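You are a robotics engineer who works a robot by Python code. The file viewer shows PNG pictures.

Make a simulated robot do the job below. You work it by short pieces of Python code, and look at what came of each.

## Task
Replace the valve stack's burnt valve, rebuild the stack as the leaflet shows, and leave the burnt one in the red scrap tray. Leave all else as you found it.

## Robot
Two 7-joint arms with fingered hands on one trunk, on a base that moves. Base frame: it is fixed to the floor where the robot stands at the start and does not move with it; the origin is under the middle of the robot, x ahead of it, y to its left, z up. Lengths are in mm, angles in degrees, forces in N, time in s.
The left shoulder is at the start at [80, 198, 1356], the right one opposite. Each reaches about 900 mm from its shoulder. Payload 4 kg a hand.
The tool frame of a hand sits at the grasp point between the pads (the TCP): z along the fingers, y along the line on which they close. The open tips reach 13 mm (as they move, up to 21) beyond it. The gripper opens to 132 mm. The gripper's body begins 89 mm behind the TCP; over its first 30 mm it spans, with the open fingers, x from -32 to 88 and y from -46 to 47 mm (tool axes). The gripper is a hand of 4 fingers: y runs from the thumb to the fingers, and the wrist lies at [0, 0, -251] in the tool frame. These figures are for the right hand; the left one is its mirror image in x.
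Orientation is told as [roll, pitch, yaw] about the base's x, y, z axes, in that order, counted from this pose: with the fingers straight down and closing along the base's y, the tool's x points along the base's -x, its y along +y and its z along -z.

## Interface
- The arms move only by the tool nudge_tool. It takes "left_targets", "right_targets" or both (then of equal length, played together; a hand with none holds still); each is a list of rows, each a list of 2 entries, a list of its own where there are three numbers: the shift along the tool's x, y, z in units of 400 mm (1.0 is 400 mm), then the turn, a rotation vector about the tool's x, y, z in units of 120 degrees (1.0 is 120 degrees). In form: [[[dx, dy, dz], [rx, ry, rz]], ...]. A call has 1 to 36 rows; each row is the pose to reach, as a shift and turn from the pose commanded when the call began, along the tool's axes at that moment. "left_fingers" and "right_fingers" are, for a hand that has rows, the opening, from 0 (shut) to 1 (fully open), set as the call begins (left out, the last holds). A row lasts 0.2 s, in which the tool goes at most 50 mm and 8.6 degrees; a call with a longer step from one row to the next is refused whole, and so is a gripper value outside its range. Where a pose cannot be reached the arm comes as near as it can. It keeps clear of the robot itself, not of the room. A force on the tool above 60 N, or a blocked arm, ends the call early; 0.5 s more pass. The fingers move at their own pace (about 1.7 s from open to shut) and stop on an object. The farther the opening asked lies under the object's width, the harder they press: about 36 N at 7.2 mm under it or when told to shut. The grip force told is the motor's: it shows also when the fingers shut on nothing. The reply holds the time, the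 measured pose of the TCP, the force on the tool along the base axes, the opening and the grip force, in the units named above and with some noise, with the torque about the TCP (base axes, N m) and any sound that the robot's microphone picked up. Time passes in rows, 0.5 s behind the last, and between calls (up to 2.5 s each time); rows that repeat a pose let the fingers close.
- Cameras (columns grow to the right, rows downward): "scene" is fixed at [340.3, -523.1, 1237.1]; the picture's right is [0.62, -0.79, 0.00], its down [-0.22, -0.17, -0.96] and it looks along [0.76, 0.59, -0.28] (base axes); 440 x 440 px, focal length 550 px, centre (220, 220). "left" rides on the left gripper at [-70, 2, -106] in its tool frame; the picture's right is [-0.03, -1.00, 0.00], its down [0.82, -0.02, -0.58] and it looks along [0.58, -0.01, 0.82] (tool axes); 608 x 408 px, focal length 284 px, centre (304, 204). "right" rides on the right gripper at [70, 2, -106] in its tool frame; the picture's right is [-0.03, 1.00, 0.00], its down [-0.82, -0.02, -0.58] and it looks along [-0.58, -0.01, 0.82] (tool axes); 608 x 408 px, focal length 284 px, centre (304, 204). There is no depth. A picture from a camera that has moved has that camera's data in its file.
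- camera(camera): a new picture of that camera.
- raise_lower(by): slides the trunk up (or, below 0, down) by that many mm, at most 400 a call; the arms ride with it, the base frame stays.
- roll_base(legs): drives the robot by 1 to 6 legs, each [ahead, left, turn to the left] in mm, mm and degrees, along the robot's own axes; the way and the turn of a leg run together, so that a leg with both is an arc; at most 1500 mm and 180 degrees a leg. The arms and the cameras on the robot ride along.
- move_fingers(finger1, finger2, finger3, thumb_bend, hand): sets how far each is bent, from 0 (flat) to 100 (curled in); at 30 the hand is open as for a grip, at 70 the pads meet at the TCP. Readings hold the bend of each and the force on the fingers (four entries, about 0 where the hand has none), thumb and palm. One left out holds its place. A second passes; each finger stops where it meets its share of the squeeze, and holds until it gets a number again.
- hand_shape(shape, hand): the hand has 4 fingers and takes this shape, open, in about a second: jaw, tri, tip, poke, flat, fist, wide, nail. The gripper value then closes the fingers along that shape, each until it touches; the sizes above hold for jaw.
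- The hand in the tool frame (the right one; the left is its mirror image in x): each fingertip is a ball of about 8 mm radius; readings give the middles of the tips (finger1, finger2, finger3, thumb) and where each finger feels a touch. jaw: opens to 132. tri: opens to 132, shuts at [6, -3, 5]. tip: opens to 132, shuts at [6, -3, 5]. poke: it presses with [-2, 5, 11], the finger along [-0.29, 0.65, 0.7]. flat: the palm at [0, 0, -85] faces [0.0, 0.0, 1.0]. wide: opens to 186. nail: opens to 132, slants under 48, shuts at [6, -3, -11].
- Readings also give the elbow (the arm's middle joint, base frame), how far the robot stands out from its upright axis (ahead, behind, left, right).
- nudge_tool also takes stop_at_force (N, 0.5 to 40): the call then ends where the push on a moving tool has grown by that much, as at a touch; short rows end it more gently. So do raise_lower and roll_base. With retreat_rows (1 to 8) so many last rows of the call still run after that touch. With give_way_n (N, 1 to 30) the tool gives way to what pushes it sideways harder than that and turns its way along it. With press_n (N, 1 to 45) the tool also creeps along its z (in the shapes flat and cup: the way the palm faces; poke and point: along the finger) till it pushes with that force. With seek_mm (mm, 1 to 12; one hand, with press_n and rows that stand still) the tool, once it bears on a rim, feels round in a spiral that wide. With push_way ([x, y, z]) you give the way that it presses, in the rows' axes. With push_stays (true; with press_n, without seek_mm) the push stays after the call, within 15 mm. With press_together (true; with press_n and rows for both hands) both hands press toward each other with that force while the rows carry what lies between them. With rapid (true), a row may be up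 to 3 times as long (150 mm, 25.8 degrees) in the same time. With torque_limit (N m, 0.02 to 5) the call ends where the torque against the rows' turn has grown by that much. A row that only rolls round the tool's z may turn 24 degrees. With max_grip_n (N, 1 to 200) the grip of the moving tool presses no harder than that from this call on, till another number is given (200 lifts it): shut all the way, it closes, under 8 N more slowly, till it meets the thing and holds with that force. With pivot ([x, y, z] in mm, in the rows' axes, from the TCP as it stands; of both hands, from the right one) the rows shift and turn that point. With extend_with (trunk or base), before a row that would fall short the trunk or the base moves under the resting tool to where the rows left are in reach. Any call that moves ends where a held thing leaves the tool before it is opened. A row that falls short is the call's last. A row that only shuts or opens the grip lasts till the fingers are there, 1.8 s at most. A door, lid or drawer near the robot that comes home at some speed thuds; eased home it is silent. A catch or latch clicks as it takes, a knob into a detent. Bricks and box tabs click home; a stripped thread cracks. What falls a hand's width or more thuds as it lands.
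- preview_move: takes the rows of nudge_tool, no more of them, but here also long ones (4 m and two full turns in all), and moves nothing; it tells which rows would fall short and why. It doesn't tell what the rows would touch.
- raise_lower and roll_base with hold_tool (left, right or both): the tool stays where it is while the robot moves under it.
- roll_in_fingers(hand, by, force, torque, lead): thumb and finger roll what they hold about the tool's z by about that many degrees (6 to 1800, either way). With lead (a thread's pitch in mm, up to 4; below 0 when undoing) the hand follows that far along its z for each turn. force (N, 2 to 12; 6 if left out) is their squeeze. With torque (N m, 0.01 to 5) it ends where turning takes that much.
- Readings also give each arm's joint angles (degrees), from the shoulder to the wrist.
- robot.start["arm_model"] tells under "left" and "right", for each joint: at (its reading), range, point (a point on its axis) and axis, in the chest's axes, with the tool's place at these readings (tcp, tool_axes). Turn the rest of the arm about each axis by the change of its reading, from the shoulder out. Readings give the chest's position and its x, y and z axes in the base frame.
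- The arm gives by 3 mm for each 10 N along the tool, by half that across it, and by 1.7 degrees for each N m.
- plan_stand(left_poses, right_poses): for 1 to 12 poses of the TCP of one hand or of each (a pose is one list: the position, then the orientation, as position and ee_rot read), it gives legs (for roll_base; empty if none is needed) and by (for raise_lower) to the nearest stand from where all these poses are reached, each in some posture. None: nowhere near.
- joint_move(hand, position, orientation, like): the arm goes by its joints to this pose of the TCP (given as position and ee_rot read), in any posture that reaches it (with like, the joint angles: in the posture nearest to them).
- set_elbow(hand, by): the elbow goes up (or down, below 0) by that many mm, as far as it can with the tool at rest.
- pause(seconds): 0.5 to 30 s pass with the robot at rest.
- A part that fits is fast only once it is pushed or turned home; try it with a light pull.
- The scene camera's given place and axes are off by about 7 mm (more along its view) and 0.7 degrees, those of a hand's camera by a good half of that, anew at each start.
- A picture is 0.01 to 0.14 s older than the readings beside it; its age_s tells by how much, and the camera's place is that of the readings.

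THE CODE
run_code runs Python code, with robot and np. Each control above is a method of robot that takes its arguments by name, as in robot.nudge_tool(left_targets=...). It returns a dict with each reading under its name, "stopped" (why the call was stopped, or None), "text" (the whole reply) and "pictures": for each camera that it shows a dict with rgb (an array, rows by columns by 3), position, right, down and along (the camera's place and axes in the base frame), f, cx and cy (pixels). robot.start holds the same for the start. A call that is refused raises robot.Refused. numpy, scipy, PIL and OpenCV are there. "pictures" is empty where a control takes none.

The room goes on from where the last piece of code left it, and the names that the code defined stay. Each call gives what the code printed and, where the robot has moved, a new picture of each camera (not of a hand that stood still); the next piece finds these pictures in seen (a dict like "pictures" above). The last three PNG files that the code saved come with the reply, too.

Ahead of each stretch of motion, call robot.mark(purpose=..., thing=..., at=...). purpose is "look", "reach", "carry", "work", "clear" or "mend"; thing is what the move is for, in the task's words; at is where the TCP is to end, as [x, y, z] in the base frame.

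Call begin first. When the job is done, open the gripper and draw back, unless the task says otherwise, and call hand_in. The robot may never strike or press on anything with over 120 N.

Request:
begin()

```text
The code runs in /workdir/runs/start0.
t: 0.0
left_position: [427.6, 165.0, 992.0]
left_ee_rot: [0.0, 0.0, 0.0]
left_contact_force: [-0.3, 0.4, -0.3]
left_ft_torque: [-0.03, 0.01, 0.01]
left_width: 131.7
left_finger_force: 0.0
left_shape: jaw
left_bend: [30.0, 30.0, 30.0, 30.0]
left_finger forces: [0.0, 0.0, 0.0, 0.0, 0.0, 0.0]
left_fingertips: [[-17.4, 73.1, 5.0], [17.8, 73.8, 5.4], [17.0, -74.0, 5.0], [-18.2, -74.0, 4.6]]
left_joint angles: [-5.3, -32.5, 82.5, 67.9, 106.5, 163.2, -158.2]
left_elbow: [140.3, 191.5, 1131.1]
right_position: [428.6, -165.1, 1023.1]
right_ee_rot: [0.0, 0.0, 0.1]
right_contact_force: [0.1, -0.1, 0.2]
right_ft_torque: [0.0, 0.0, 0.01]
right_width: 132.2
right_finger_force: 0.0
right_shape: jaw
right_bend: [30.0, 30.0, 30.0, 30.0]
right_finger forces: [0.0, 0.0, 0.0, 0.0, 0.1, 0.0]
right_fingertips: [[18.3, 73.3, 5.0], [-18.5, 74.1, 4.8], [-17.9, -74.1, 5.6], [17.6, -73.7, 5.0]]
right_joint angles: [-5.3, -36.5, 95.1, 59.6, 105.8, 163.9, 21.1]
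right_elbow: [143.1, -192.5, 1165.2]
trunk travel left (down, up): [-765.0, 75.0]
robot x, y, heading: [1.7, -3.5, -0.1]
stands out: [523.0, 275.0, 275.0, 275.0]
chest position: [2.1, 0.2, 1355.1]
chest axes: [[1.0, 0.0, -0.0015], [0.0, 1.0, 0.0], [0.0015, 0.0, 1.0]]
at 0 s; pictures: scene, right, left
```

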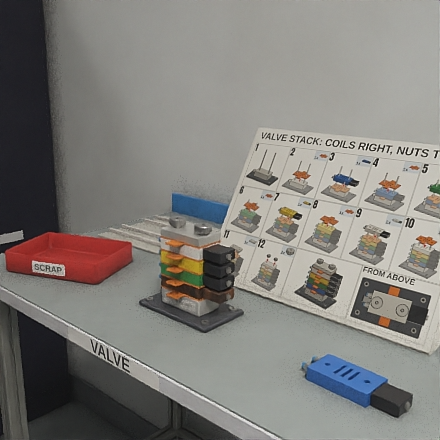

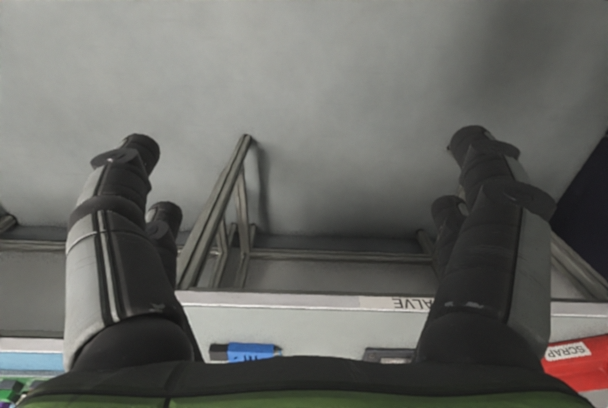

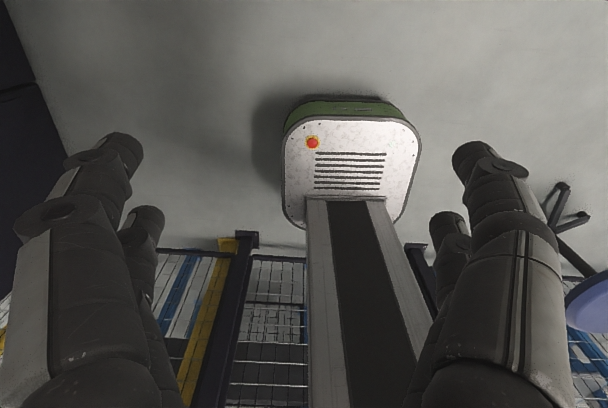

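```python
from PIL import Image
import cv2, json
print(robot.start.keys())
P=robot.start['pictures']
for k,v in P.items():
    print(k,{a:(b if a!='rgb' else b.shape) for a,b in v.items()})
def crop(img,x0,y0,x1,y1,s,name):
    c=Image.fromarray(img[y0:y1,x0:x1]).resize((int((x1-x0)*s),int((y1-y0)*s)),Image.BICUBIC)
    c.save(name)
ims=[P['scene']['rgb'].astype(float)]
for i in range(7):
    r=robot.camera(camera='scene')
    ims.append(r['pictures']['scene']['rgb'].astype(float))
print(r.keys(), r['text'])
S0=np.mean(ims,0).round().astype(np.uint8)
print([np.abs(i-ims[0]).mean() for i in ims])
crop(S0,220,115,440,360,5,'a.png')
crop(S0,120,190,260,340,7,'b.png')
crop(S0,0,0,440,440,2.5,'c.png')
print(robot.start['arm_model'])
```

```text
dict_keys(['stopped', 'text', 't', 'left_position', 'left_ee_rot', 'left_contact_force', 'left_ft_torque', 'left_width', 'left_finger_force', 'left_shape', 'left_bend', 'left_finger forces', 'left_fingertips', 'left_joint angles', 'left_elbow', 'right_position', 'right_ee_rot', 'right_contact_force', 'right_ft_torque', 'right_width', 'right_finger_force', 'right_shape', 'right_bend', 'right_finger forces', 'right_fingertips', 'right_joint angles', 'right_elbow', 'trunk travel left (down, up)', 'robot x, y, heading', 'stands out', 'chest position', 'chest axes', 'pictures', 'arm_model'])
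scene {'position': array([ 340.3, -523.1, 1237.1]), 'right': array([ 0.6151, -0.7884,  0.    ]), 'down': array([-0.222 , -0.1732, -0.9596]), 'along': array([ 0.7565,  0.5903, -0.2815]), 'f': 549.5, 'cx': 220.0, 'cy': 220.0, 'age_s': 0.12, 'rgb': (440, 440, 3)}
right {'position': array([ 358.9, -163.4, 1130.1]), 'right': array([0.0251, 0.9997, 0.0011]), 'down': array([ 0.8166, -0.0211,  0.5767]), 'along': array([ 0.5766, -0.0136, -0.817 ]), 'f': 284.1, 'cx': 304.0, 'cy': 204.0, 'age_s': 0.107, 'rgb': (408, 608, 3)}
left {'position': array([ 497.9,  168.5, 1100.8]), 'right': array([ 2.430e-02, -9.997e-01,  7.000e-04]), 'down': array([-0.8157, -0.0194,  0.5782]), 'along': array([-0.578 , -0.0147, -0.8159]), 'f': 284.1, 'cx': 304.0, 'cy': 204.0, 'age_s': 0.103, 'rgb': (408, 608, 3)}
dict_keys(['stopped', 'text', 'taken', 'pictures']) taken
[np.float64(0.0), np.float64(1.1803426308539946), np.float64(1.1847710055096419), np.float64(1.1846108815426997), np.float64(1.2022520661157026), np.float64(1.2006887052341597), np.float64(1.2003632920110192), np.float64(1.2073295454545454)]
{'left': {'at': [-5.28, -32.49, 82.52, 67.89, 106.47, 163.18, -158.24], 'range': [[-107.0, 107.0], [-66.0, 124.0], [-26.0, 95.0], [2.0, 147.0], [-164.0, 164.0], [-164.0, 164.0], [-172.0, 172.0]], 'point': [[77.9, 197.5, 100.3], [78.0, 197.5, 0.3], [-11.6, 205.8, -141.5], [139.7, 191.9, -221.6], [242.4, 182.4, -207.5], [424.8, 165.5, -110.1], [425.0, 165.5, -180.1]], 'axis': [[-0.0015, 0.0, 1.0], [-0.0921, -0.9958, -0.0001], [-0.0921, -0.9958, -0.0001], [-0.0921, -0.9958, -0.0001], [-0.8792, 0.0814, -0.4695], [-0.8054, 0.3209, 0.4984], [-0.0022, 0.0001, 1.0]], 'slides': [False, False, False, False, False, False, False], 'tcp': [425.4, 165.5, -361.5], 'tool_axes': [[-1.0, -0.0001, -0.0022], [-0.0001, 1.0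, -0.0001], [0.0022, -0.0001, -1.0]]}, 'right': {'at': [-5.31, -36.54, 95.06, 59.56, 105.81, 163.88, 21.12], 'range': [[-107.0, 107.0], [-66.0, 124.0], [-26.0, 95.0], [2.0, 147.0], [-164.0, 164.0], [-164.0, 164.0], [-172.0, 172.0]], 'point': [[77.9, -197.5, 100.3], [78.0, -197.5, 0.3], [-21.3, -206.8, -134.8], [140.1, -191.8, -191.6], [242.7, -182.2, -177.2], [424.9, -165.3, -79.3], [425.0, -165.3, -149.3]], 'axis': [[0.0015, 0.0, -1.0], [0.0926, -0.9957, 0.0001], [0.0926, -0.9957, 0.0001], [0.0926, -0.9957, 0.0001], [0.8778, 0.0817, 0.4721], [0.8088, 0.3121, -0.4984], [0.0021, 0.0001, -1.0]], 'slides': [False, False, False, False, False, False, False], 'tcp': [425.4, -165.3, -330.6], 'tool_axes': [[-1.0, 0.0, -0.0021], [0.0, 1.0, 0.0001], [0.0021, 0.0001, -1.0]]}}
at 0 s; pictures: a.png, b.png, c.png
```

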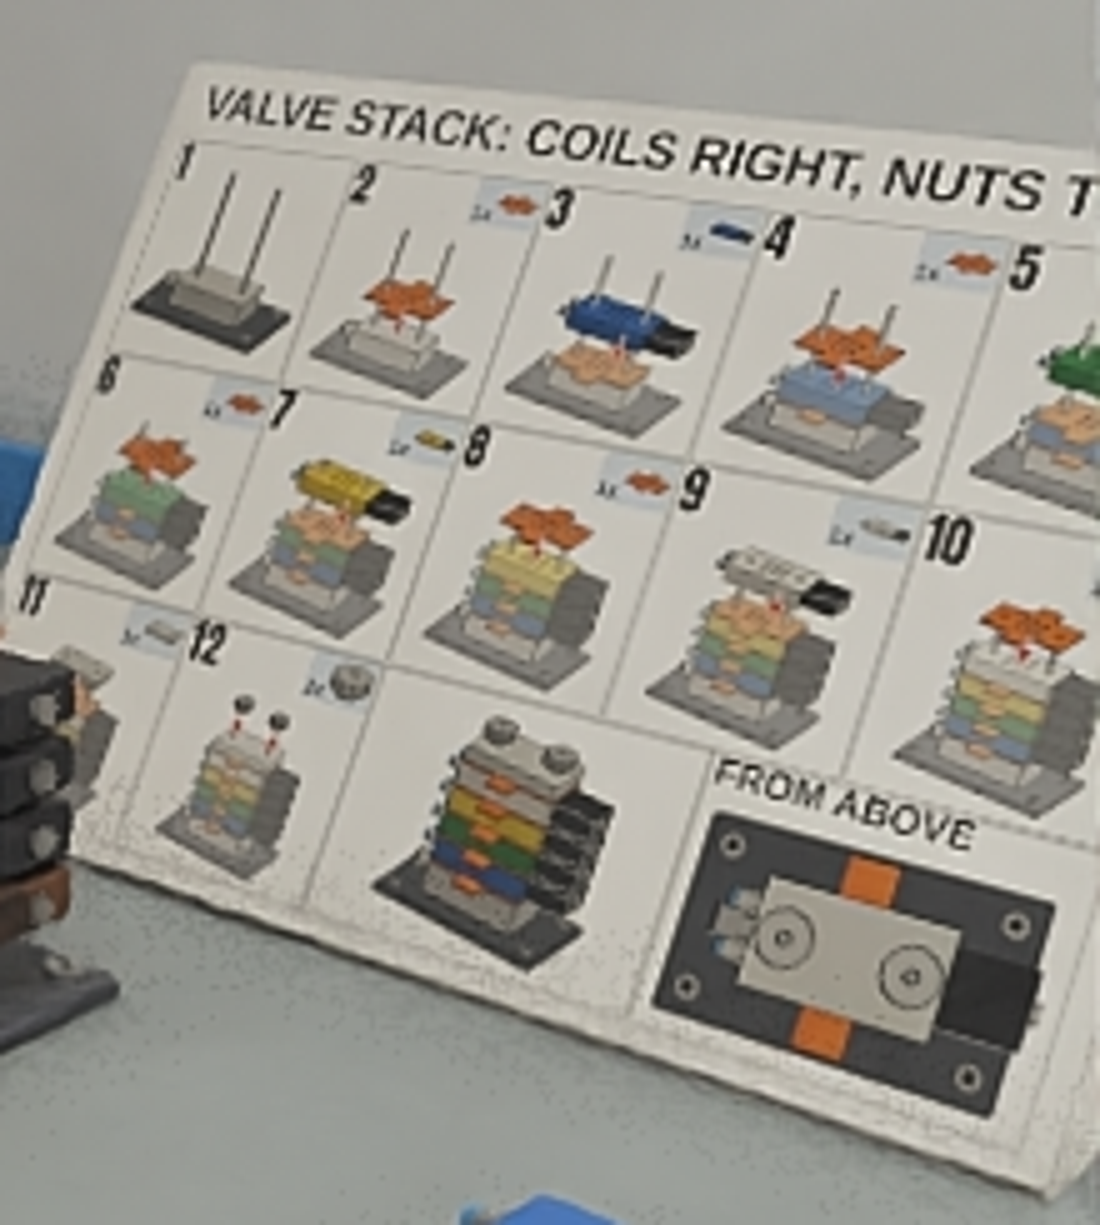

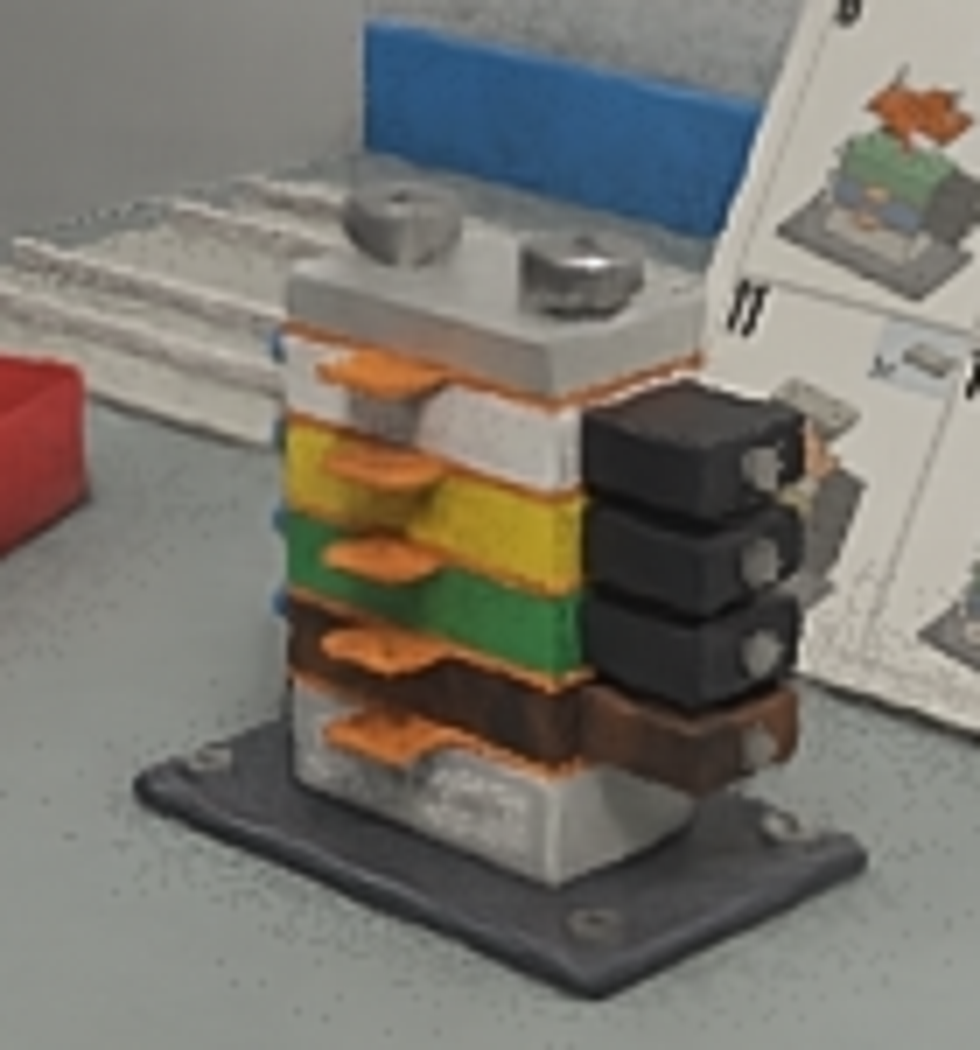

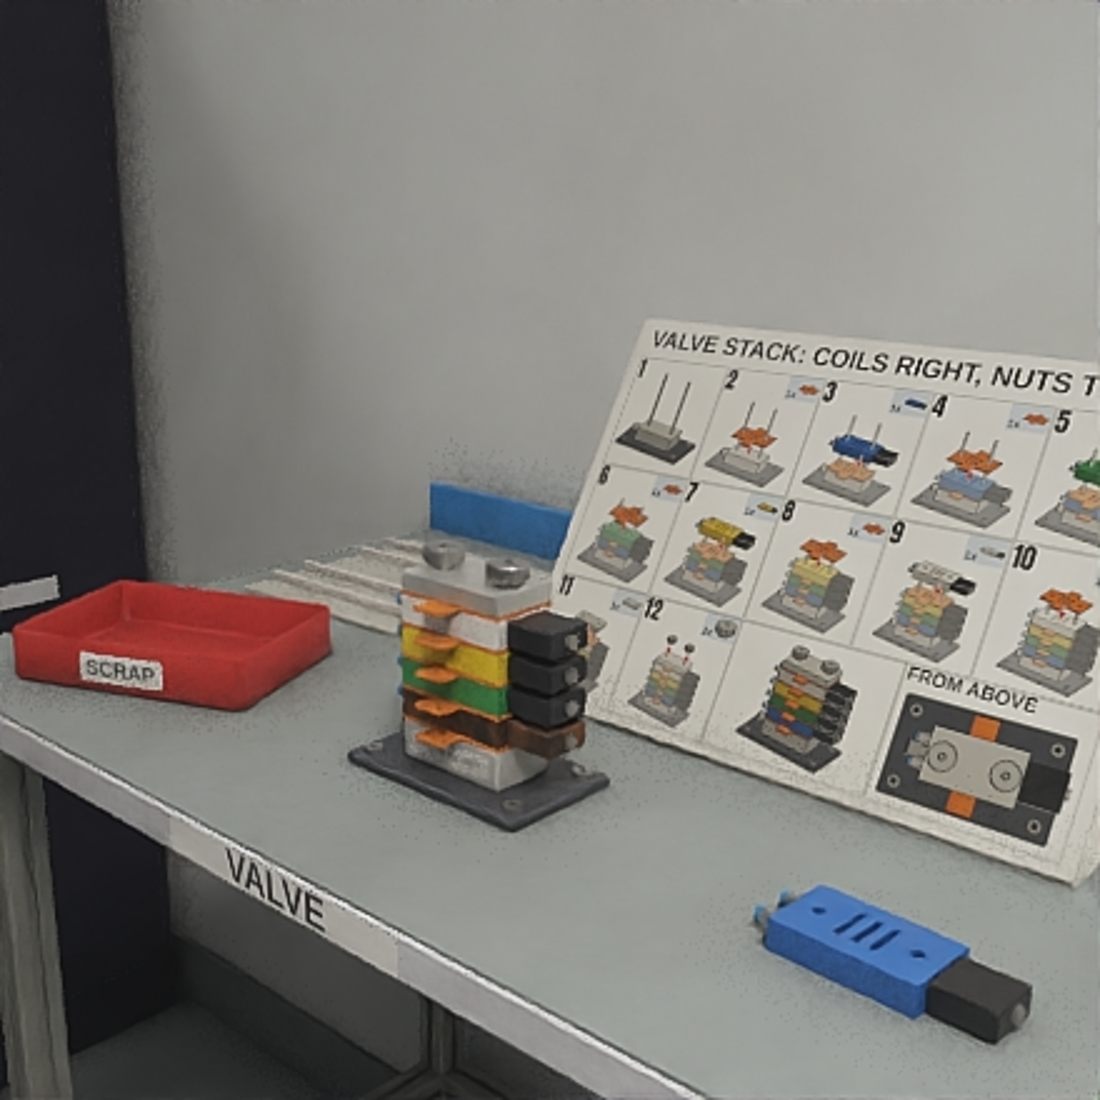

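```python
def avgcam(name,n=6):
    L=[]
    for i in range(n):
        p=robot.camera(camera=name)['pictures'][name]; L.append(p)
    q=dict(L[-1]); q['rgb']=np.mean([p['rgb'].astype(float) for p in L],0).round().astype(np.uint8)
    for k in ['position','right','down','along']:
        q[k]=np.mean([np.array(p[k],float) for p in L],0)
    return q
SC=dict(P['scene']); SC['rgb']=S0
R0=avgcam('right')
crop(R0['rgb'],170,270,420,380,5,'a.png')
crop(R0['rgb'],350,270,608,408,5,'b.png')
crop(S0,280,335,430,435,8,'c.png')
def ray(c,u,v):
    d=np.array(c['along'])+np.array(c['right'])*(u-c['cx'])/c['f']+np.array(c['down'])*(v-c['cy'])/c['f']
    return np.array(c['position'],float),d/np.linalg.norm(d)
def onz(c,u,v,z):
    o,d=ray(c,u,v); return o+d*(z-o[2])/d[2]
def proj(c,p):
    q=np.asarray(p,float)-np.array(c['position']); z=q@np.array(c['along'])
    return np.stack([c['cx']+c['f']*(q@np.array(c['right']))/z, c['cy']+c['f']*(q@np.array(c['down']))/z],-1)
def tri(obs):
    A=np.zeros((3,3));b=np.zeros(3)
    for c,u,v in obs:
        o,d=ray(c,u,v); M=np.eye(3)-np.outer(d,d); A+=M;b+=M@o
    p=np.linalg.solve(A,b)
    return p,[np.round(proj(c,p)-[u,v],1) for c,u,v in obs]
```

```text
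at 0 s; pictures: a.png, b.png, c.png
```

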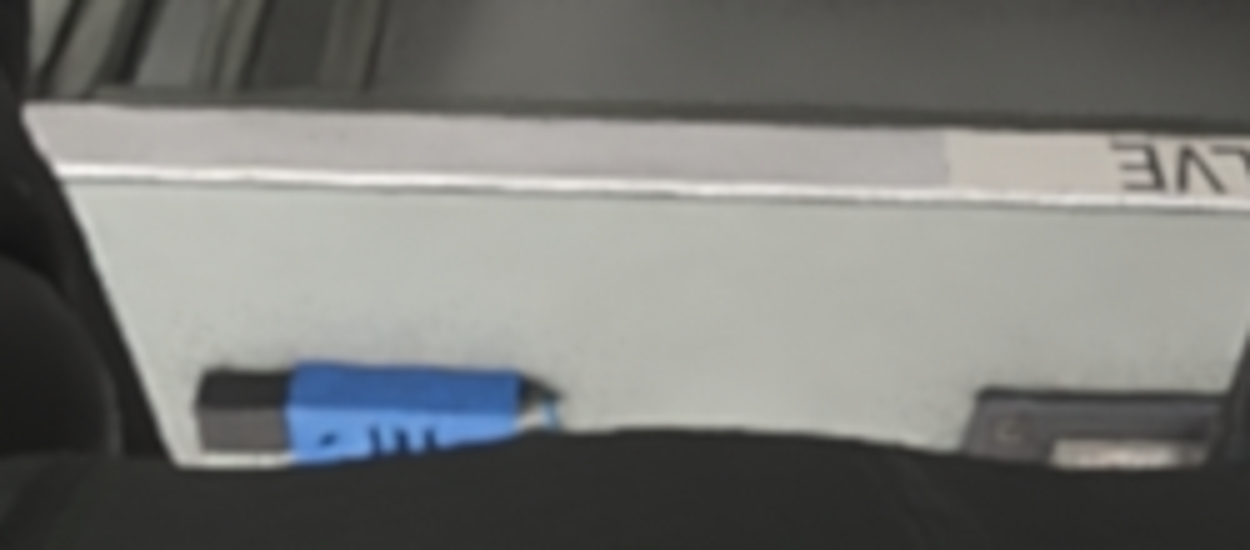

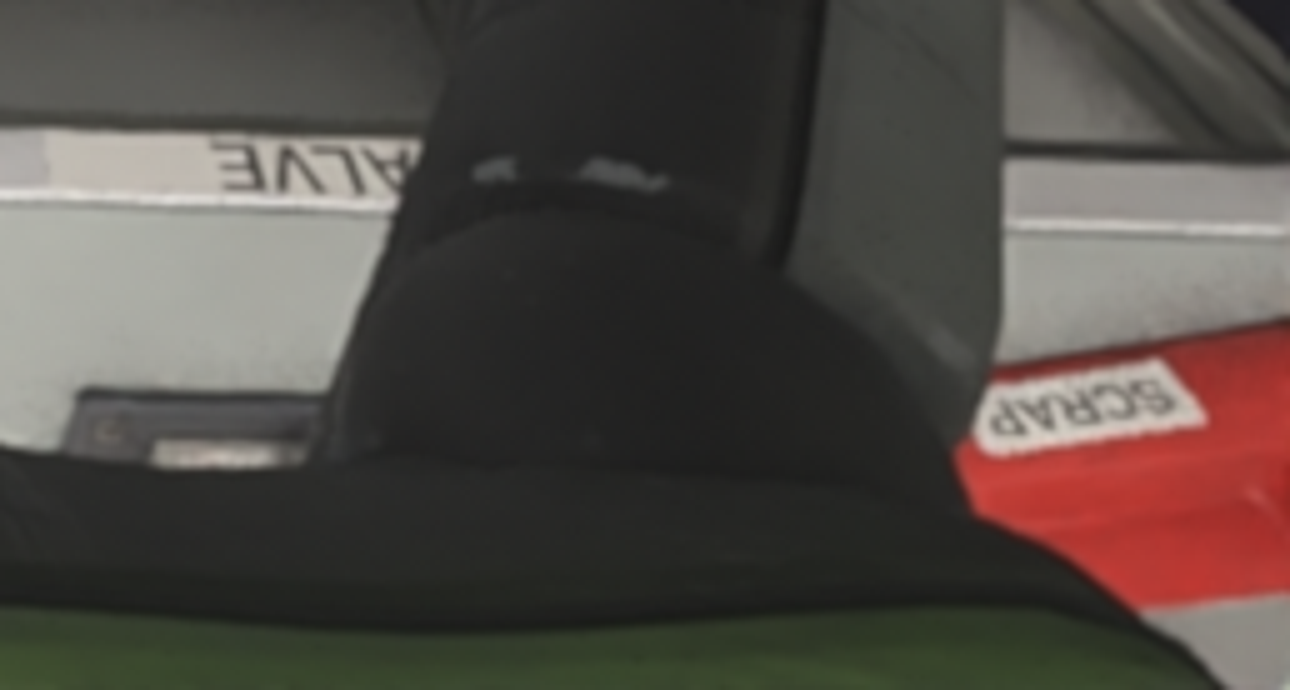

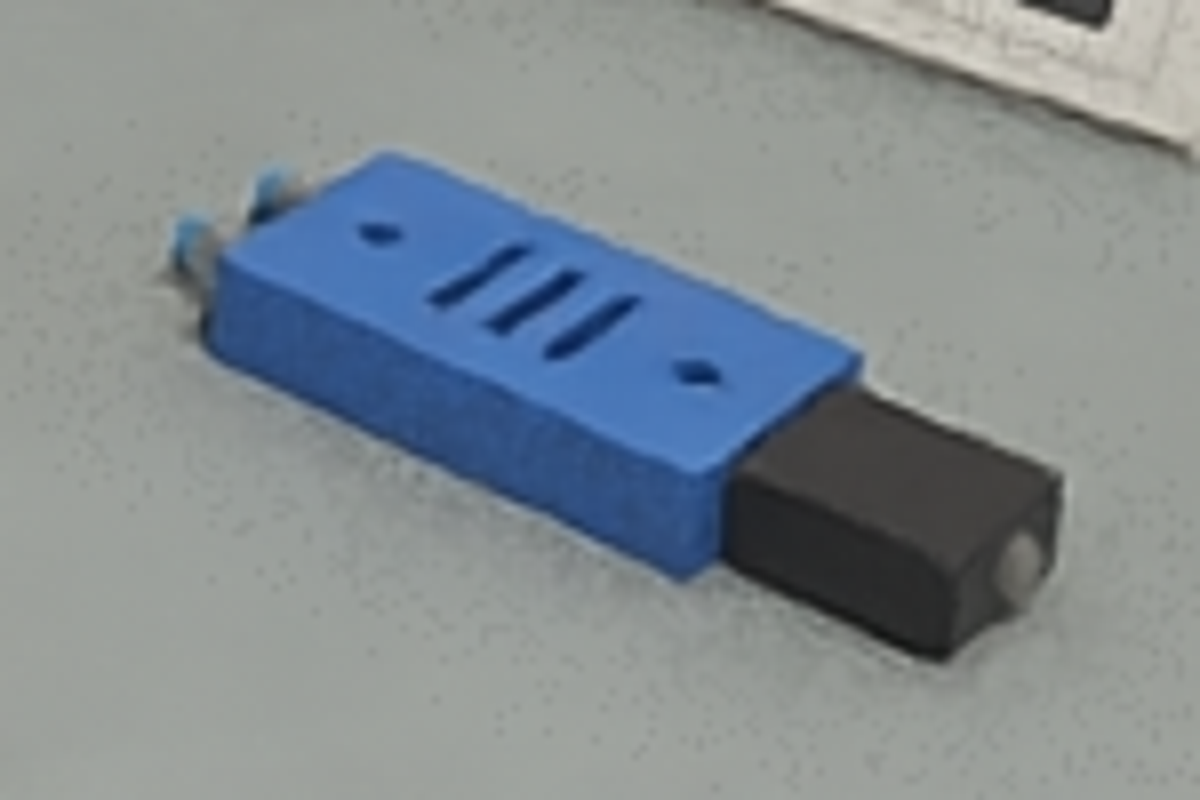

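```python
# blue valve front top right corner, front top left
print(tri([(SC,280+700/8,335+472/8),(R0,170+288/5,270+403/5)]))
print(tri([(SC,280+222/8,335+258/8),(R0,170+520/5,270+414/5)]))
print('bot',tri([(SC,280+685/8,335+582/8),(R0,170+298/5,270+362/5)]))
print('bot',tri([(SC,280+208/8,335+348/8),(R0,170+518/5,270+372/5)]))
print('hole',tri([(SC,280+698/8,335+372/8),(R0,170+328/5,270+440/5)]))
print('plate screw',tri([(SC,120+592/7,190+922/7),(R0,170+1010/5,270+433/5)]))
print('plate corner',tri([(SC,120+596/7,190+998/7),(R0,170+980/5,270+390/5)]))
print('label',tri([(SC,398/2.5,938/2.5),(R0,170+948/5,270+185/5)]))
print('scrap',tri([(SC,80/2.5,654/2.5),(R0,350+1208/5,270+422/5)]))
```

```text
(array([ 882.34802104, -316.95893757,  859.86465207]), [array([-0.3,  3.4]), array([0.2, 2.2])])
(array([ 893.78992193, -232.07417278,  858.50529529]), [array([-0.2,  2.5]), array([0.3, 1.8])])
bot (array([ 881.02142954, -316.62143585,  843.5381943 ]), [array([-0.2,  2.2]), array([0.2, 1.4])])
bot (array([ 887.96051999, -233.42861445,  845.64102394]), [array([-0.3,  2.6]), array([0.3, 1.8])])
hole (array([ 906.80233761, -306.05052278,  860.57687135]), [array([-0.2,  2.6]), array([0.2, 1.8])])
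plate screw (array([913.0468861 , -46.72911924, 857.6433977 ]), [array([-0.1,  1.6]), array([0.5, 1.4])])
plate corner (array([901.09987441, -57.45618498, 847.69754493]), [array([-0.2,  1.9]), array([0.5, 1.6])])
label (array([780.7899932 , -79.19322723, 842.83985438]), [array([-0.7,  3.3]), array([0.7, 2.5])])
scrap (array([869.66206445, 324.22513822, 880.3758928 ]), [array([0. , 1.2]), array([1.2, 1.4])])
at 0 s; pictures: none, as the robot has not moved
```

```python
Z=846
def b(u,v): return (120+u/7,190+v/7)
for n,(u,v),z in [('plate FL',b(135,800),Z),('plate FR',b(596,998),Z),('plate BR',b(868,862),Z),('block FR bottom',b(555,885),Z+6),('block FL',b(297,782),Z+6),
  ('tray',(17/2.5,678/2.5),Z),('tray',(240/2.5,712/2.5),Z),('tray',(331/2.5,652/2.5),Z),('trayTop',(122/2.5,580/2.5),Z+42),
  ('leaflet R',(1078/2.5,888/2.5),Z),('leaflet',(600/2.5,722/2.5),Z),('rack',(235/2.5,592/2.5),Z),('rack',(395/2.5,632/2.5),Z),('rack',(400/2.5,540/2.5),Z),
  ('edge',(0,715/2.5),Z),('edge',(700/2.5,1095/2.5),Z),('blue',(430/2.5,527/2.5),Z)]:
    print(n,onz(SC,u,v,z).round(0))
pFR=onz(SC,*b(555,885),Z+6)
def zat(c,u,v,xy):
    o,d=ray(c,u,v); t=((np.array(xy[:2])-o[:2])@d[:2])/(d[:2]@d[:2]); return o+t*d
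for v in [885,778,685,595,497,405,345]:
    print(v,zat(SC,*b(555,v),pFR).round(1))
print(onz(SC,*b(403,200),985).round(1),onz(SC,*b(582,250),985).round(1))
crop(S0,80,180,240,270,8,'a.png')
```

```text
plate FL [917.  97. 846.]
plate FR [908. -52. 846.]
plate BR [997. -59. 846.]
block FR bottom [935. -18. 852.]
block FL [939.  64. 852.]
tray [865. 405. 846.]
tray [926. 218. 846.]
tray [1052.  256.  846.]
trayTop [987. 437. 888.]
leaflet R [1049. -338.  846.]
leaflet [1072.    3.  846.]
rack [1106.  440.  846.]
rack [1118.  249.  846.]
rack [1325.  442.  846.]
edge [817. 349. 846.]
edge [ 775. -266.  846.]
blue [1381.  452.  846.]
885 [934.7 -18.4 852. ]
778 [934.8 -18.6 877.9]
685 [935.  -18.8 900.1]
595 [935.1 -19.  921.3]
497 [935.3 -19.1 944. ]
405 [935.4 -19.3 965. ]
345 [935.5 -19.4 978.5]
[981.5  65.7 985. ] [976.3   6.8 985. ]
at 0 s; pictures: a.png
```

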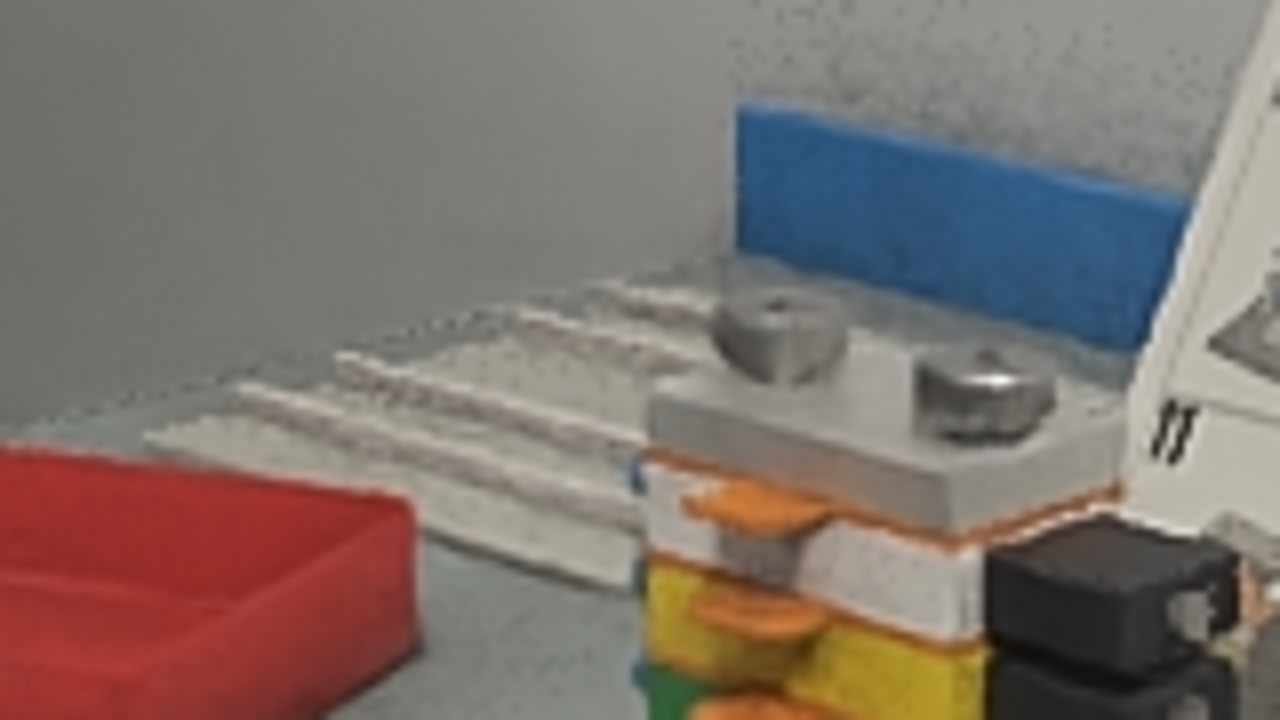

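```python
from scipy.spatial.transform import Rotation as Rot
from scipy.optimize import least_squares
RD=np.diag([-1.,1,-1])
def Rof(rpy): return Rot.from_euler('xyz',rpy,degrees=True).as_matrix()@RD
def rpyof(R): return Rot.from_matrix(R@RD).as_euler('xyz',degrees=True)
AM=robot.start['arm_model']
def fk(h,q):
    m=AM[h]; R=np.eye(3); t=np.zeros(3); pts=[]
    for i in range(7):
        a=np.array(m['axis'][i]); a=a/np.linalg.norm(a); p=np.array(m['point'][i])
        pts.append(R@p+t)
        Ri=Rot.from_rotvec(a*np.radians(q[i]-m['at'][i])).as_matrix()
        t=R@(p-Ri@p)+t; R=R@Ri
    return R@np.array(m['tcp'])+t, R@np.array(m['tool_axes']).T, pts
def ik(h,p,R,q0=None):
    m=AM[h]; lo,hi=np.array(m['range']).T
    q0=np.clip(np.array(m['at'] if q0 is None else q0,float),lo+.1,hi-.1)
    def f(q):
        pp,RR,_=fk(h,q); return np.r_[pp-p,300*Rot.from_matrix(RR@R.T).as_rotvec(),0.003*(q-q0)]
    s=least_squares(f,q0,bounds=(lo,hi)); return s.x,np.linalg.norm(s.fun[:6])
for zc in [1355,1430]:
  print('chest',zc)
  for X in [480,530,580]:
    out=[]
    for (dx,y,z) in [(0,0,880),(0,0,1000),(0,0,1080),(0,0,1150),(-30,-300,860),(0,250,900),(-50,200,900)]:
        q,e=ik('right',np.array([X+dx,y,z-zc]),Rof([0,0,90]))
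        out.append(f'{e:.0f}[j3 {q[2]:.0f} j6 {q[5]:.0f}]')
    print(X,out)
print(robot.plan_stand(left_poses=[[958,50,985,0,0,86],[958,22,890,0,0,86],[958,22,1060,0,0,86],[960,330,870,0,0,86]],right_poses=[[958,-6,985,0,0,86],[958,22,890,0,0,86],[958,22,1060,0,0,86],[905,-275,860,0,0,86]])['text'])
```

```text
chest 1355
480 ['0[j3 62 j6 122]', '0[j3 81 j6 144]', '0[j3 95 j6 157]', '27[j3 95 j6 164]', '0[j3 73 j6 118]', '0[j3 11 j6 103]', '0[j3 43 j6 119]']
530 ['0[j3 52 j6 118]', '0[j3 69 j6 140]', '0[j3 82 j6 152]', '0[j3 90 j6 159]', '0[j3 65 j6 116]', '16[j3 -12 j6 92]', '0[j3 31 j6 113]']
580 ['0[j3 39 j6 113]', '0[j3 55 j6 135]', '0[j3 64 j6 148]', '0[j3 71 j6 156]', '0[j3 54 j6 114]', '44[j3 -12 j6 88]', '0[j3 10 j6 103]']
chest 1430
480 ['0[j3 50 j6 107]', '0[j3 69 j6 130]', '0[j3 82 j6 145]', '0[j3 95 j6 155]', '0[j3 60 j6 104]', '13[j3 -12 j6 83]', '0[j3 31 j6 103]']
530 ['0[j3 40 j6 103]', '0[j3 59 j6 127]', '0[j3 70 j6 141]', '0[j3 81 j6 152]', '0[j3 52 j6 102]', '38[j3 -12 j6 81]', '0[j3 14 j6 95]']
580 ['0[j3 23 j6 96]', '0[j3 46 j6 121]', '0[j3 56 j6 136]', '0[j3 64 j6 147]', '0[j3 40 j6 99]', '65[j3 -12 j6 78]', '13[j3 -12 j6 83]']
legs: [[450.0, 0.0, 0.0]]
by: 0.0
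at 0 s; pictures: scene
```

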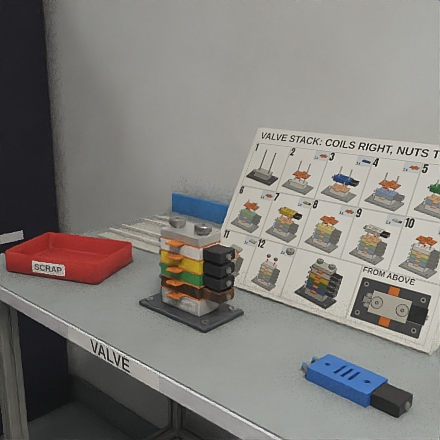

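```python
ST=dict(robot.start)
def show(r,keys=None):
    global ST
    ST.update({k:v for k,v in r.items() if k not in('pictures',)})
    print('stopped:',r.get('stopped'))
    for h in ['left','right']:
        if h+'_position' in r and (keys is None or h in keys):
            print(h,r[h+'_position'],r[h+'_ee_rot'],'F',r[h+'_contact_force'],'T',r[h+'_ft_torque'],'w',r[h+'_width'],'grip',r[h+'_finger_force'],r.get(h+'_finger forces'))
    extra=[l for l in r['text'].split('\n') if not l.startswith(('left_','right_','chest','stands','trunk','robot x'))]
    print(' | '.join(extra))
robot.mark(purpose='reach',thing='valve stack',at=[856,-143,1023])
r=robot.roll_base(legs=[[440,50,-4]])
print(r['text'])
ST.update(r)
```

```text
t: 3.1
left_position: [863.3, 168.6, 992.4]
left_ee_rot: [0.0, -0.1, -4.1]
left_contact_force: [-0.7, -0.1, 0.1]
left_ft_torque: [-0.01, 0.0, 0.0]
left_width: 131.7
left_finger_force: 0.1
left_shape: jaw
left_bend: [30.0, 30.0, 30.0, 30.0]
left_finger forces: [0.0, 0.0, 0.0, 0.1, 0.1, 0.0]
left_fingertips: [[-17.4, 73.1, 5.0], [17.8, 73.8, 5.4], [17.0, -74.0, 5.0], [-18.2, -74.0, 4.6]]
left_joint angles: [-5.3, -32.7, 82.8, 67.8, 106.4, 163.3, -158.3]
left_elbow: [581.6, 217.7, 1134.5]
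right_position: [839.5, -161.2, 1025.0]
right_ee_rot: [0.0, 0.0, -4.1]
right_contact_force: [0.4, -0.1, -0.5]
right_ft_torque: [0.01, 0.01, 0.0]
right_width: 132.2
right_finger_force: 0.0
right_shape: jaw
right_bend: [30.0, 30.0, 30.0, 30.0]
right_finger forces: [0.0, 0.1, 0.0, 0.0, 0.1, 0.0]
right_fingertips: [[18.3, 73.3, 5.0], [-18.5, 74.1, 4.8], [-17.9, -74.1, 5.6], [17.6, -73.7, 5.0]]
right_joint angles: [-5.3, -36.7, 95.3, 59.5, 105.7, 164.0, 21.1]
right_elbow: [553.5, -167.1, 1166.6]
trunk travel left (down, up): [-765.0, 75.0]
robot x, y, heading: [426.2, 32.8, -4.0]
stands out: [521.0, 275.0, 275.0, 275.0]
chest position: [427.1, 34.9, 1356.0]
chest axes: [[0.9974, -0.0721, 0.0001], [0.0721, 0.9974, 0.0003], [-0.0001, -0.0003, 1.0]]
at 3 s; pictures: scene, right, left
```

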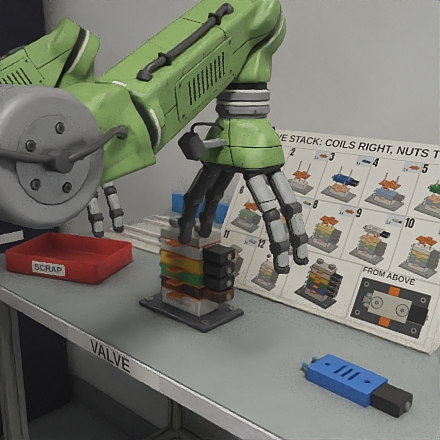

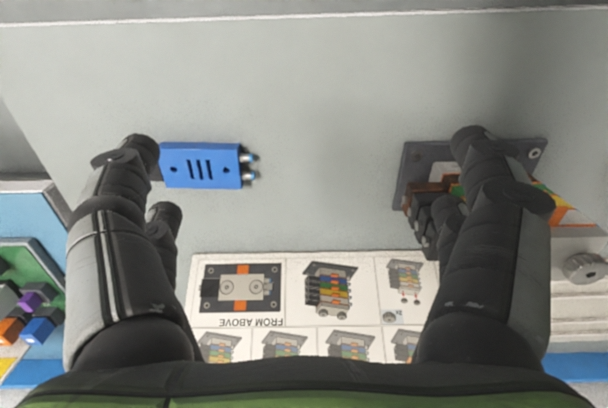

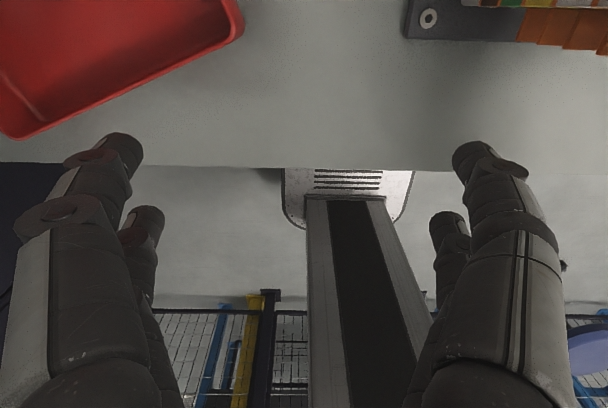

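```python
R1=avgcam('right'); L1=avgcam('left'); S1=avgcam('scene')
crop(S1['rgb'],150,120,330,340,6,'a.png')
crop(R1['rgb'],140,120,280,210,9,'b.png')
crop(R1['rgb'],370,110,608,330,5,'c.png')
```

```text
at 3 s; pictures: a.png, b.png, c.png
```

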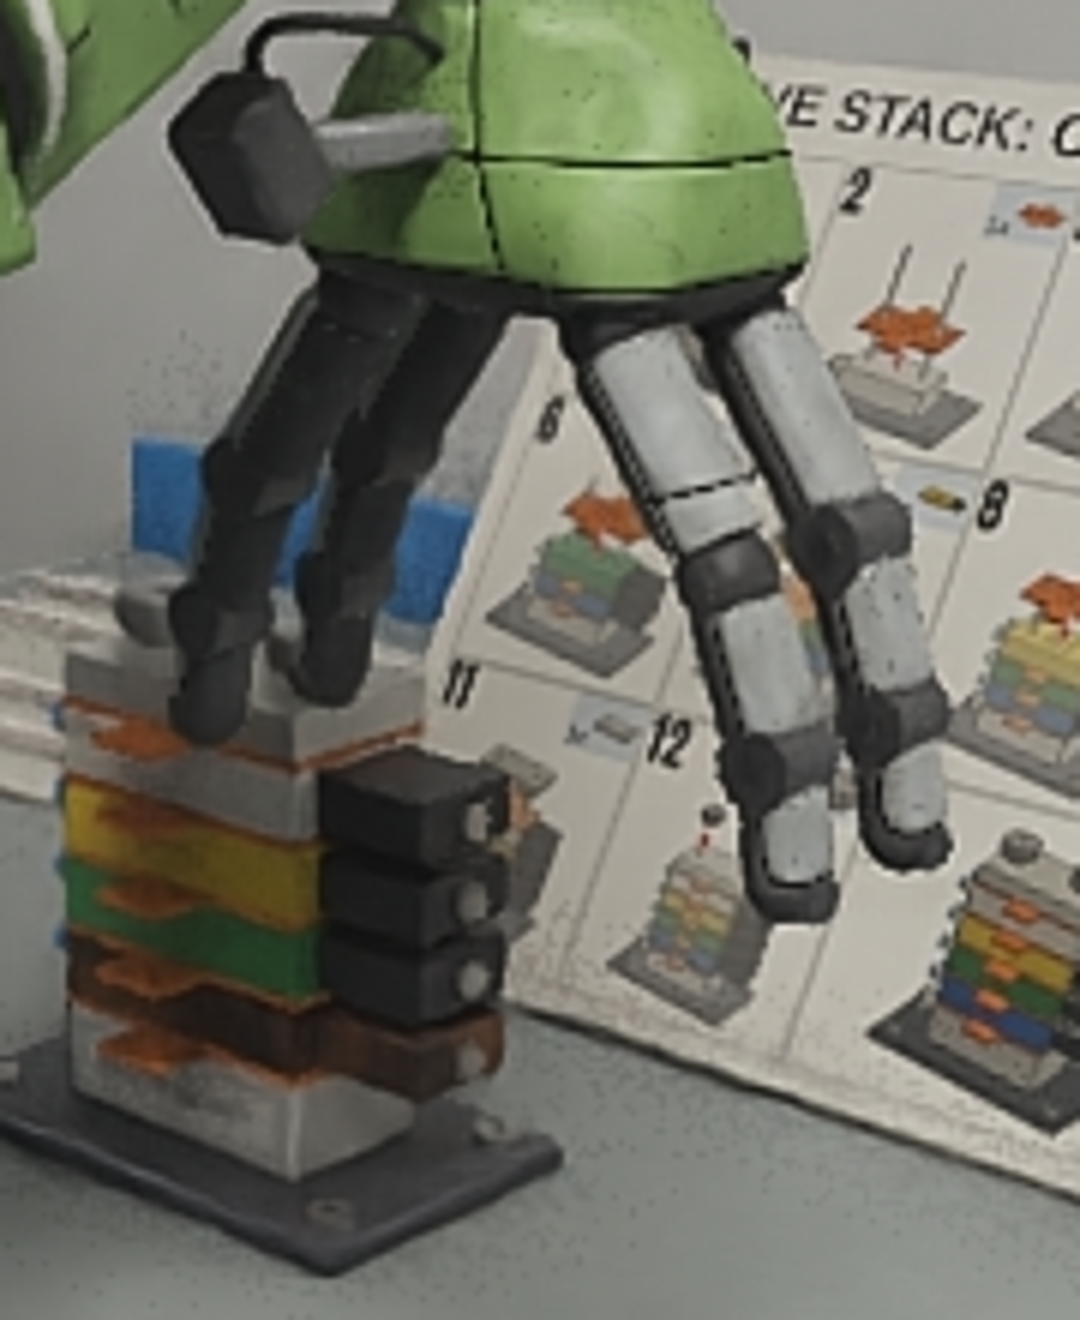

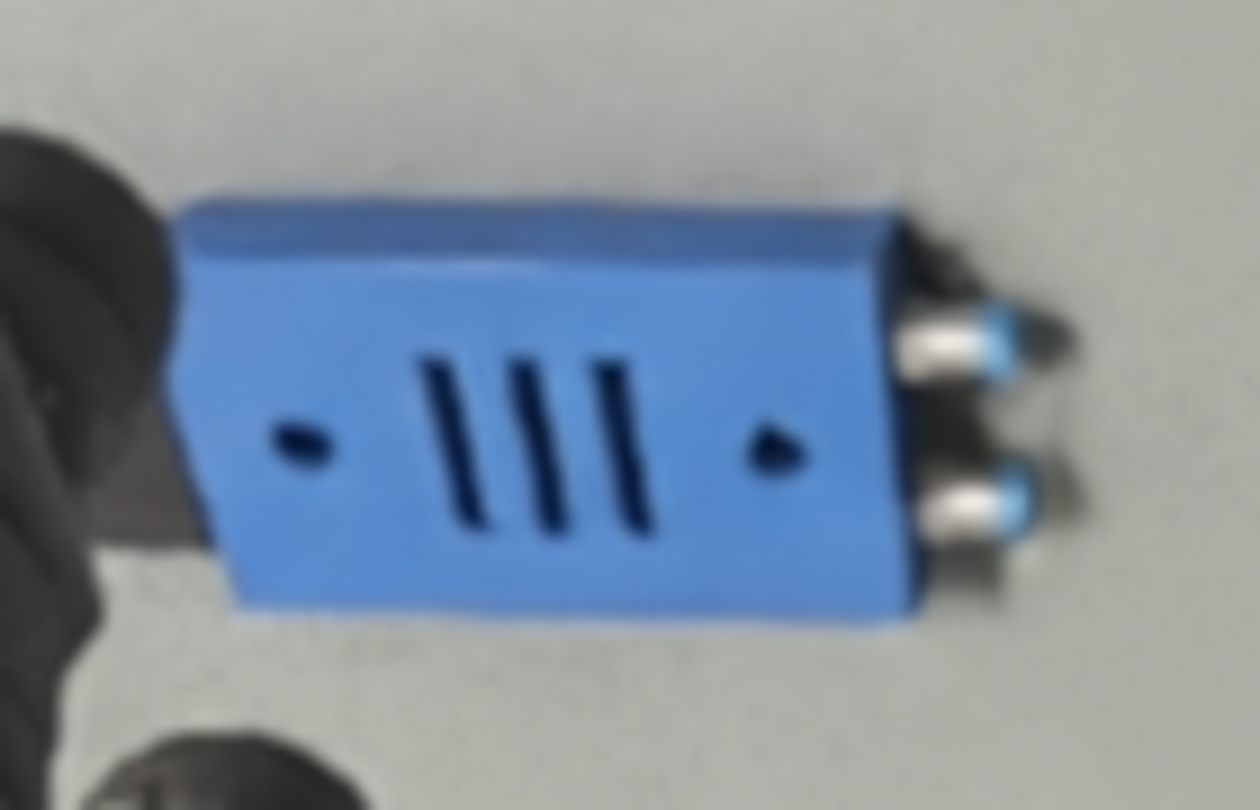

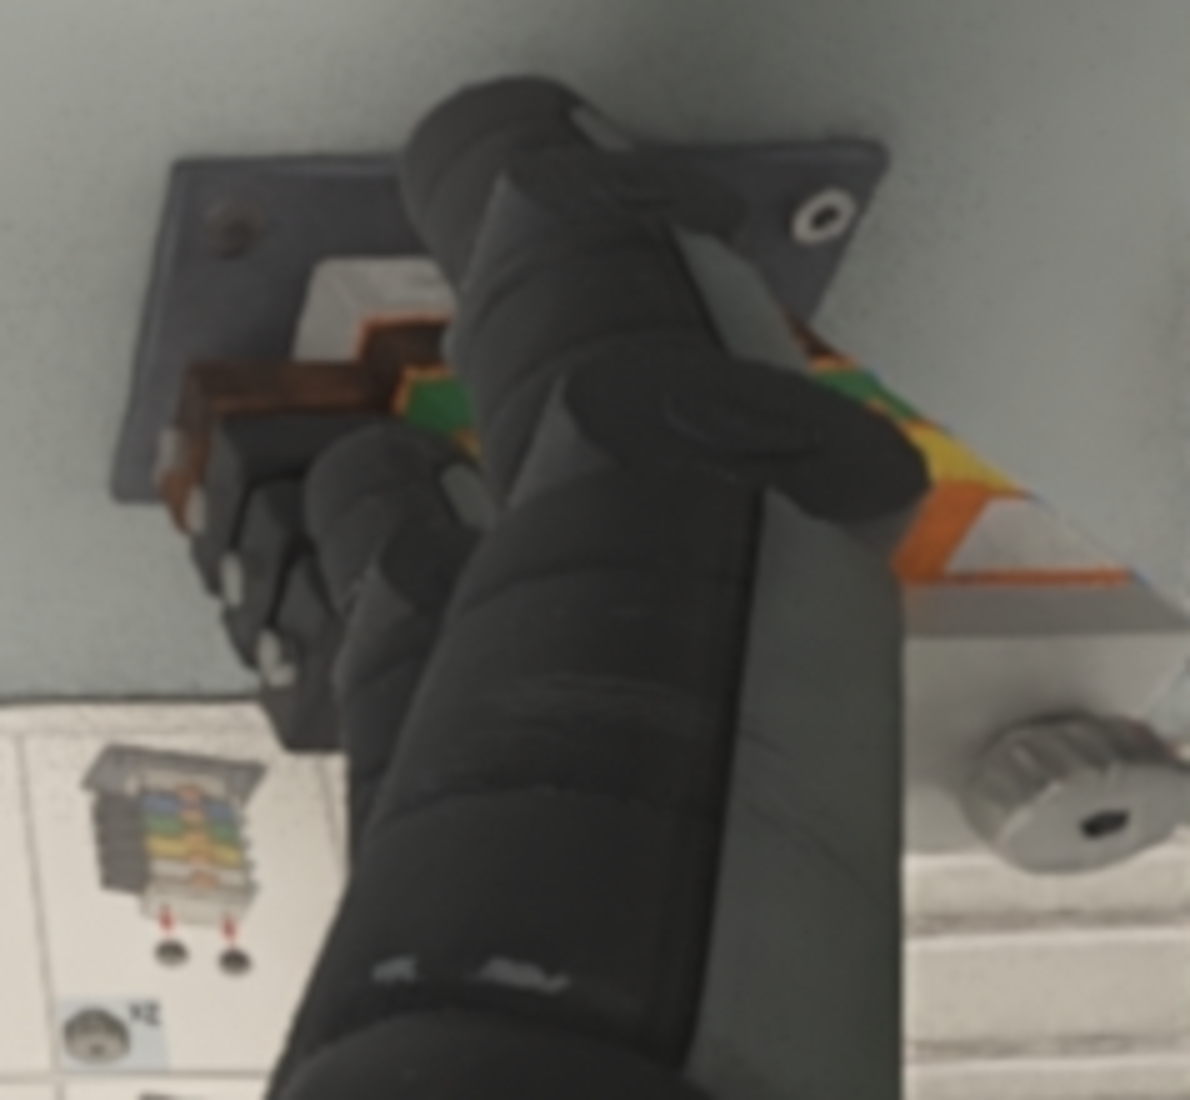

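```python
def c1(u,v): return (370+u/5,110+v/5)
def c2(u,v): return (140+u/9,120+v/9)
def s8(u,v): return (280+u/8,335+v/8)
print('nutL',tri([(SC,*b(403,199)),(R1,*c1(1104,821))]))
print('screwFR',tri([(SC,*b(592,922)),(R1,*c1(232,227)),(R0,170+1010/5,270+433/5)]))
print('screwFL',tri([(SC,*b(207,757)),(R1,*c1(824,216)),(L1,428.5,18.5)]))
print('screwFL',tri([(R1,*c1(824,216)),(L1,428.5,18.5)]))
print('holeR',tri([(SC,*s8(698,372)),(R1,*c2(303,444))]))
print('holeL',tri([(SC,*s8(381,234)),(R1,*c2(775,451))]))
print('cFL',tri([(SC,*s8(222,258)),(R1,*c2(880,266))]))
print('cBL',tri([(SC,*s8(390,150)),(R1,*c2(912,622))]))
print('cBR',tri([(SC,*s8(863,355)),(R1,*c2(238,607))]))
print('cFLb',tri([(SC,*s8(208,348)),(R1,*c2(897,210))]))
crop(L1['rgb'],390,0,608,80,5,'a.png')
crop(R1['rgb'],185,245,445,370,5,'b.png')
```

```text
nutL (array([ 936.80296215,   23.96094916, 1002.75203762]), [array([0.3, 0.1]), array([ 1.1, -0.2])])
screwFR (array([912.05307854, -47.67538843, 858.09966336]), [array([-0.1,  1.8]), array([ 0.9, -0. ]), array([0.1, 1.3])])
screwFL (array([922.09082485,  76.54719215, 858.76468886]), [array([0.3, 1.2]), array([2.7, 0.6]), array([ 1.3, -0.1])])
screwFL (array([922.28706439,  76.15022149, 855.80088603]), [array([ 0.4, -0.4]), array([ 0.5, -0.7])])
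holeR (array([ 901.8470131 , -306.08181222,  865.15548351]), [array([-1.6,  1.2]), array([-1.2,  1.9])])
holeL (array([ 907.73104062, -250.69793389,  865.48794119]), [array([-1.4,  0.9]), array([-1. ,  1.7])])
cFL (array([ 886.50904505, -233.56206403,  864.87315038]), [array([-1.8,  0.9]), array([-1.4,  2.1])])
cBL (array([ 932.52572922, -239.80830092,  865.3208322 ]), [array([-1.2,  0.8]), array([-0.8,  1.4])])
cBR (array([ 923.82092756, -323.10706932,  863.59189528]), [array([-1.5,  1.2]), array([-1.1,  1.8])])
cFLb (array([ 885.23815425, -233.54446885,  850.01484293]), [array([-1.1,  0.5]), array([-0.8,  1.2])])
at 3 s; pictures: a.png, b.png
```

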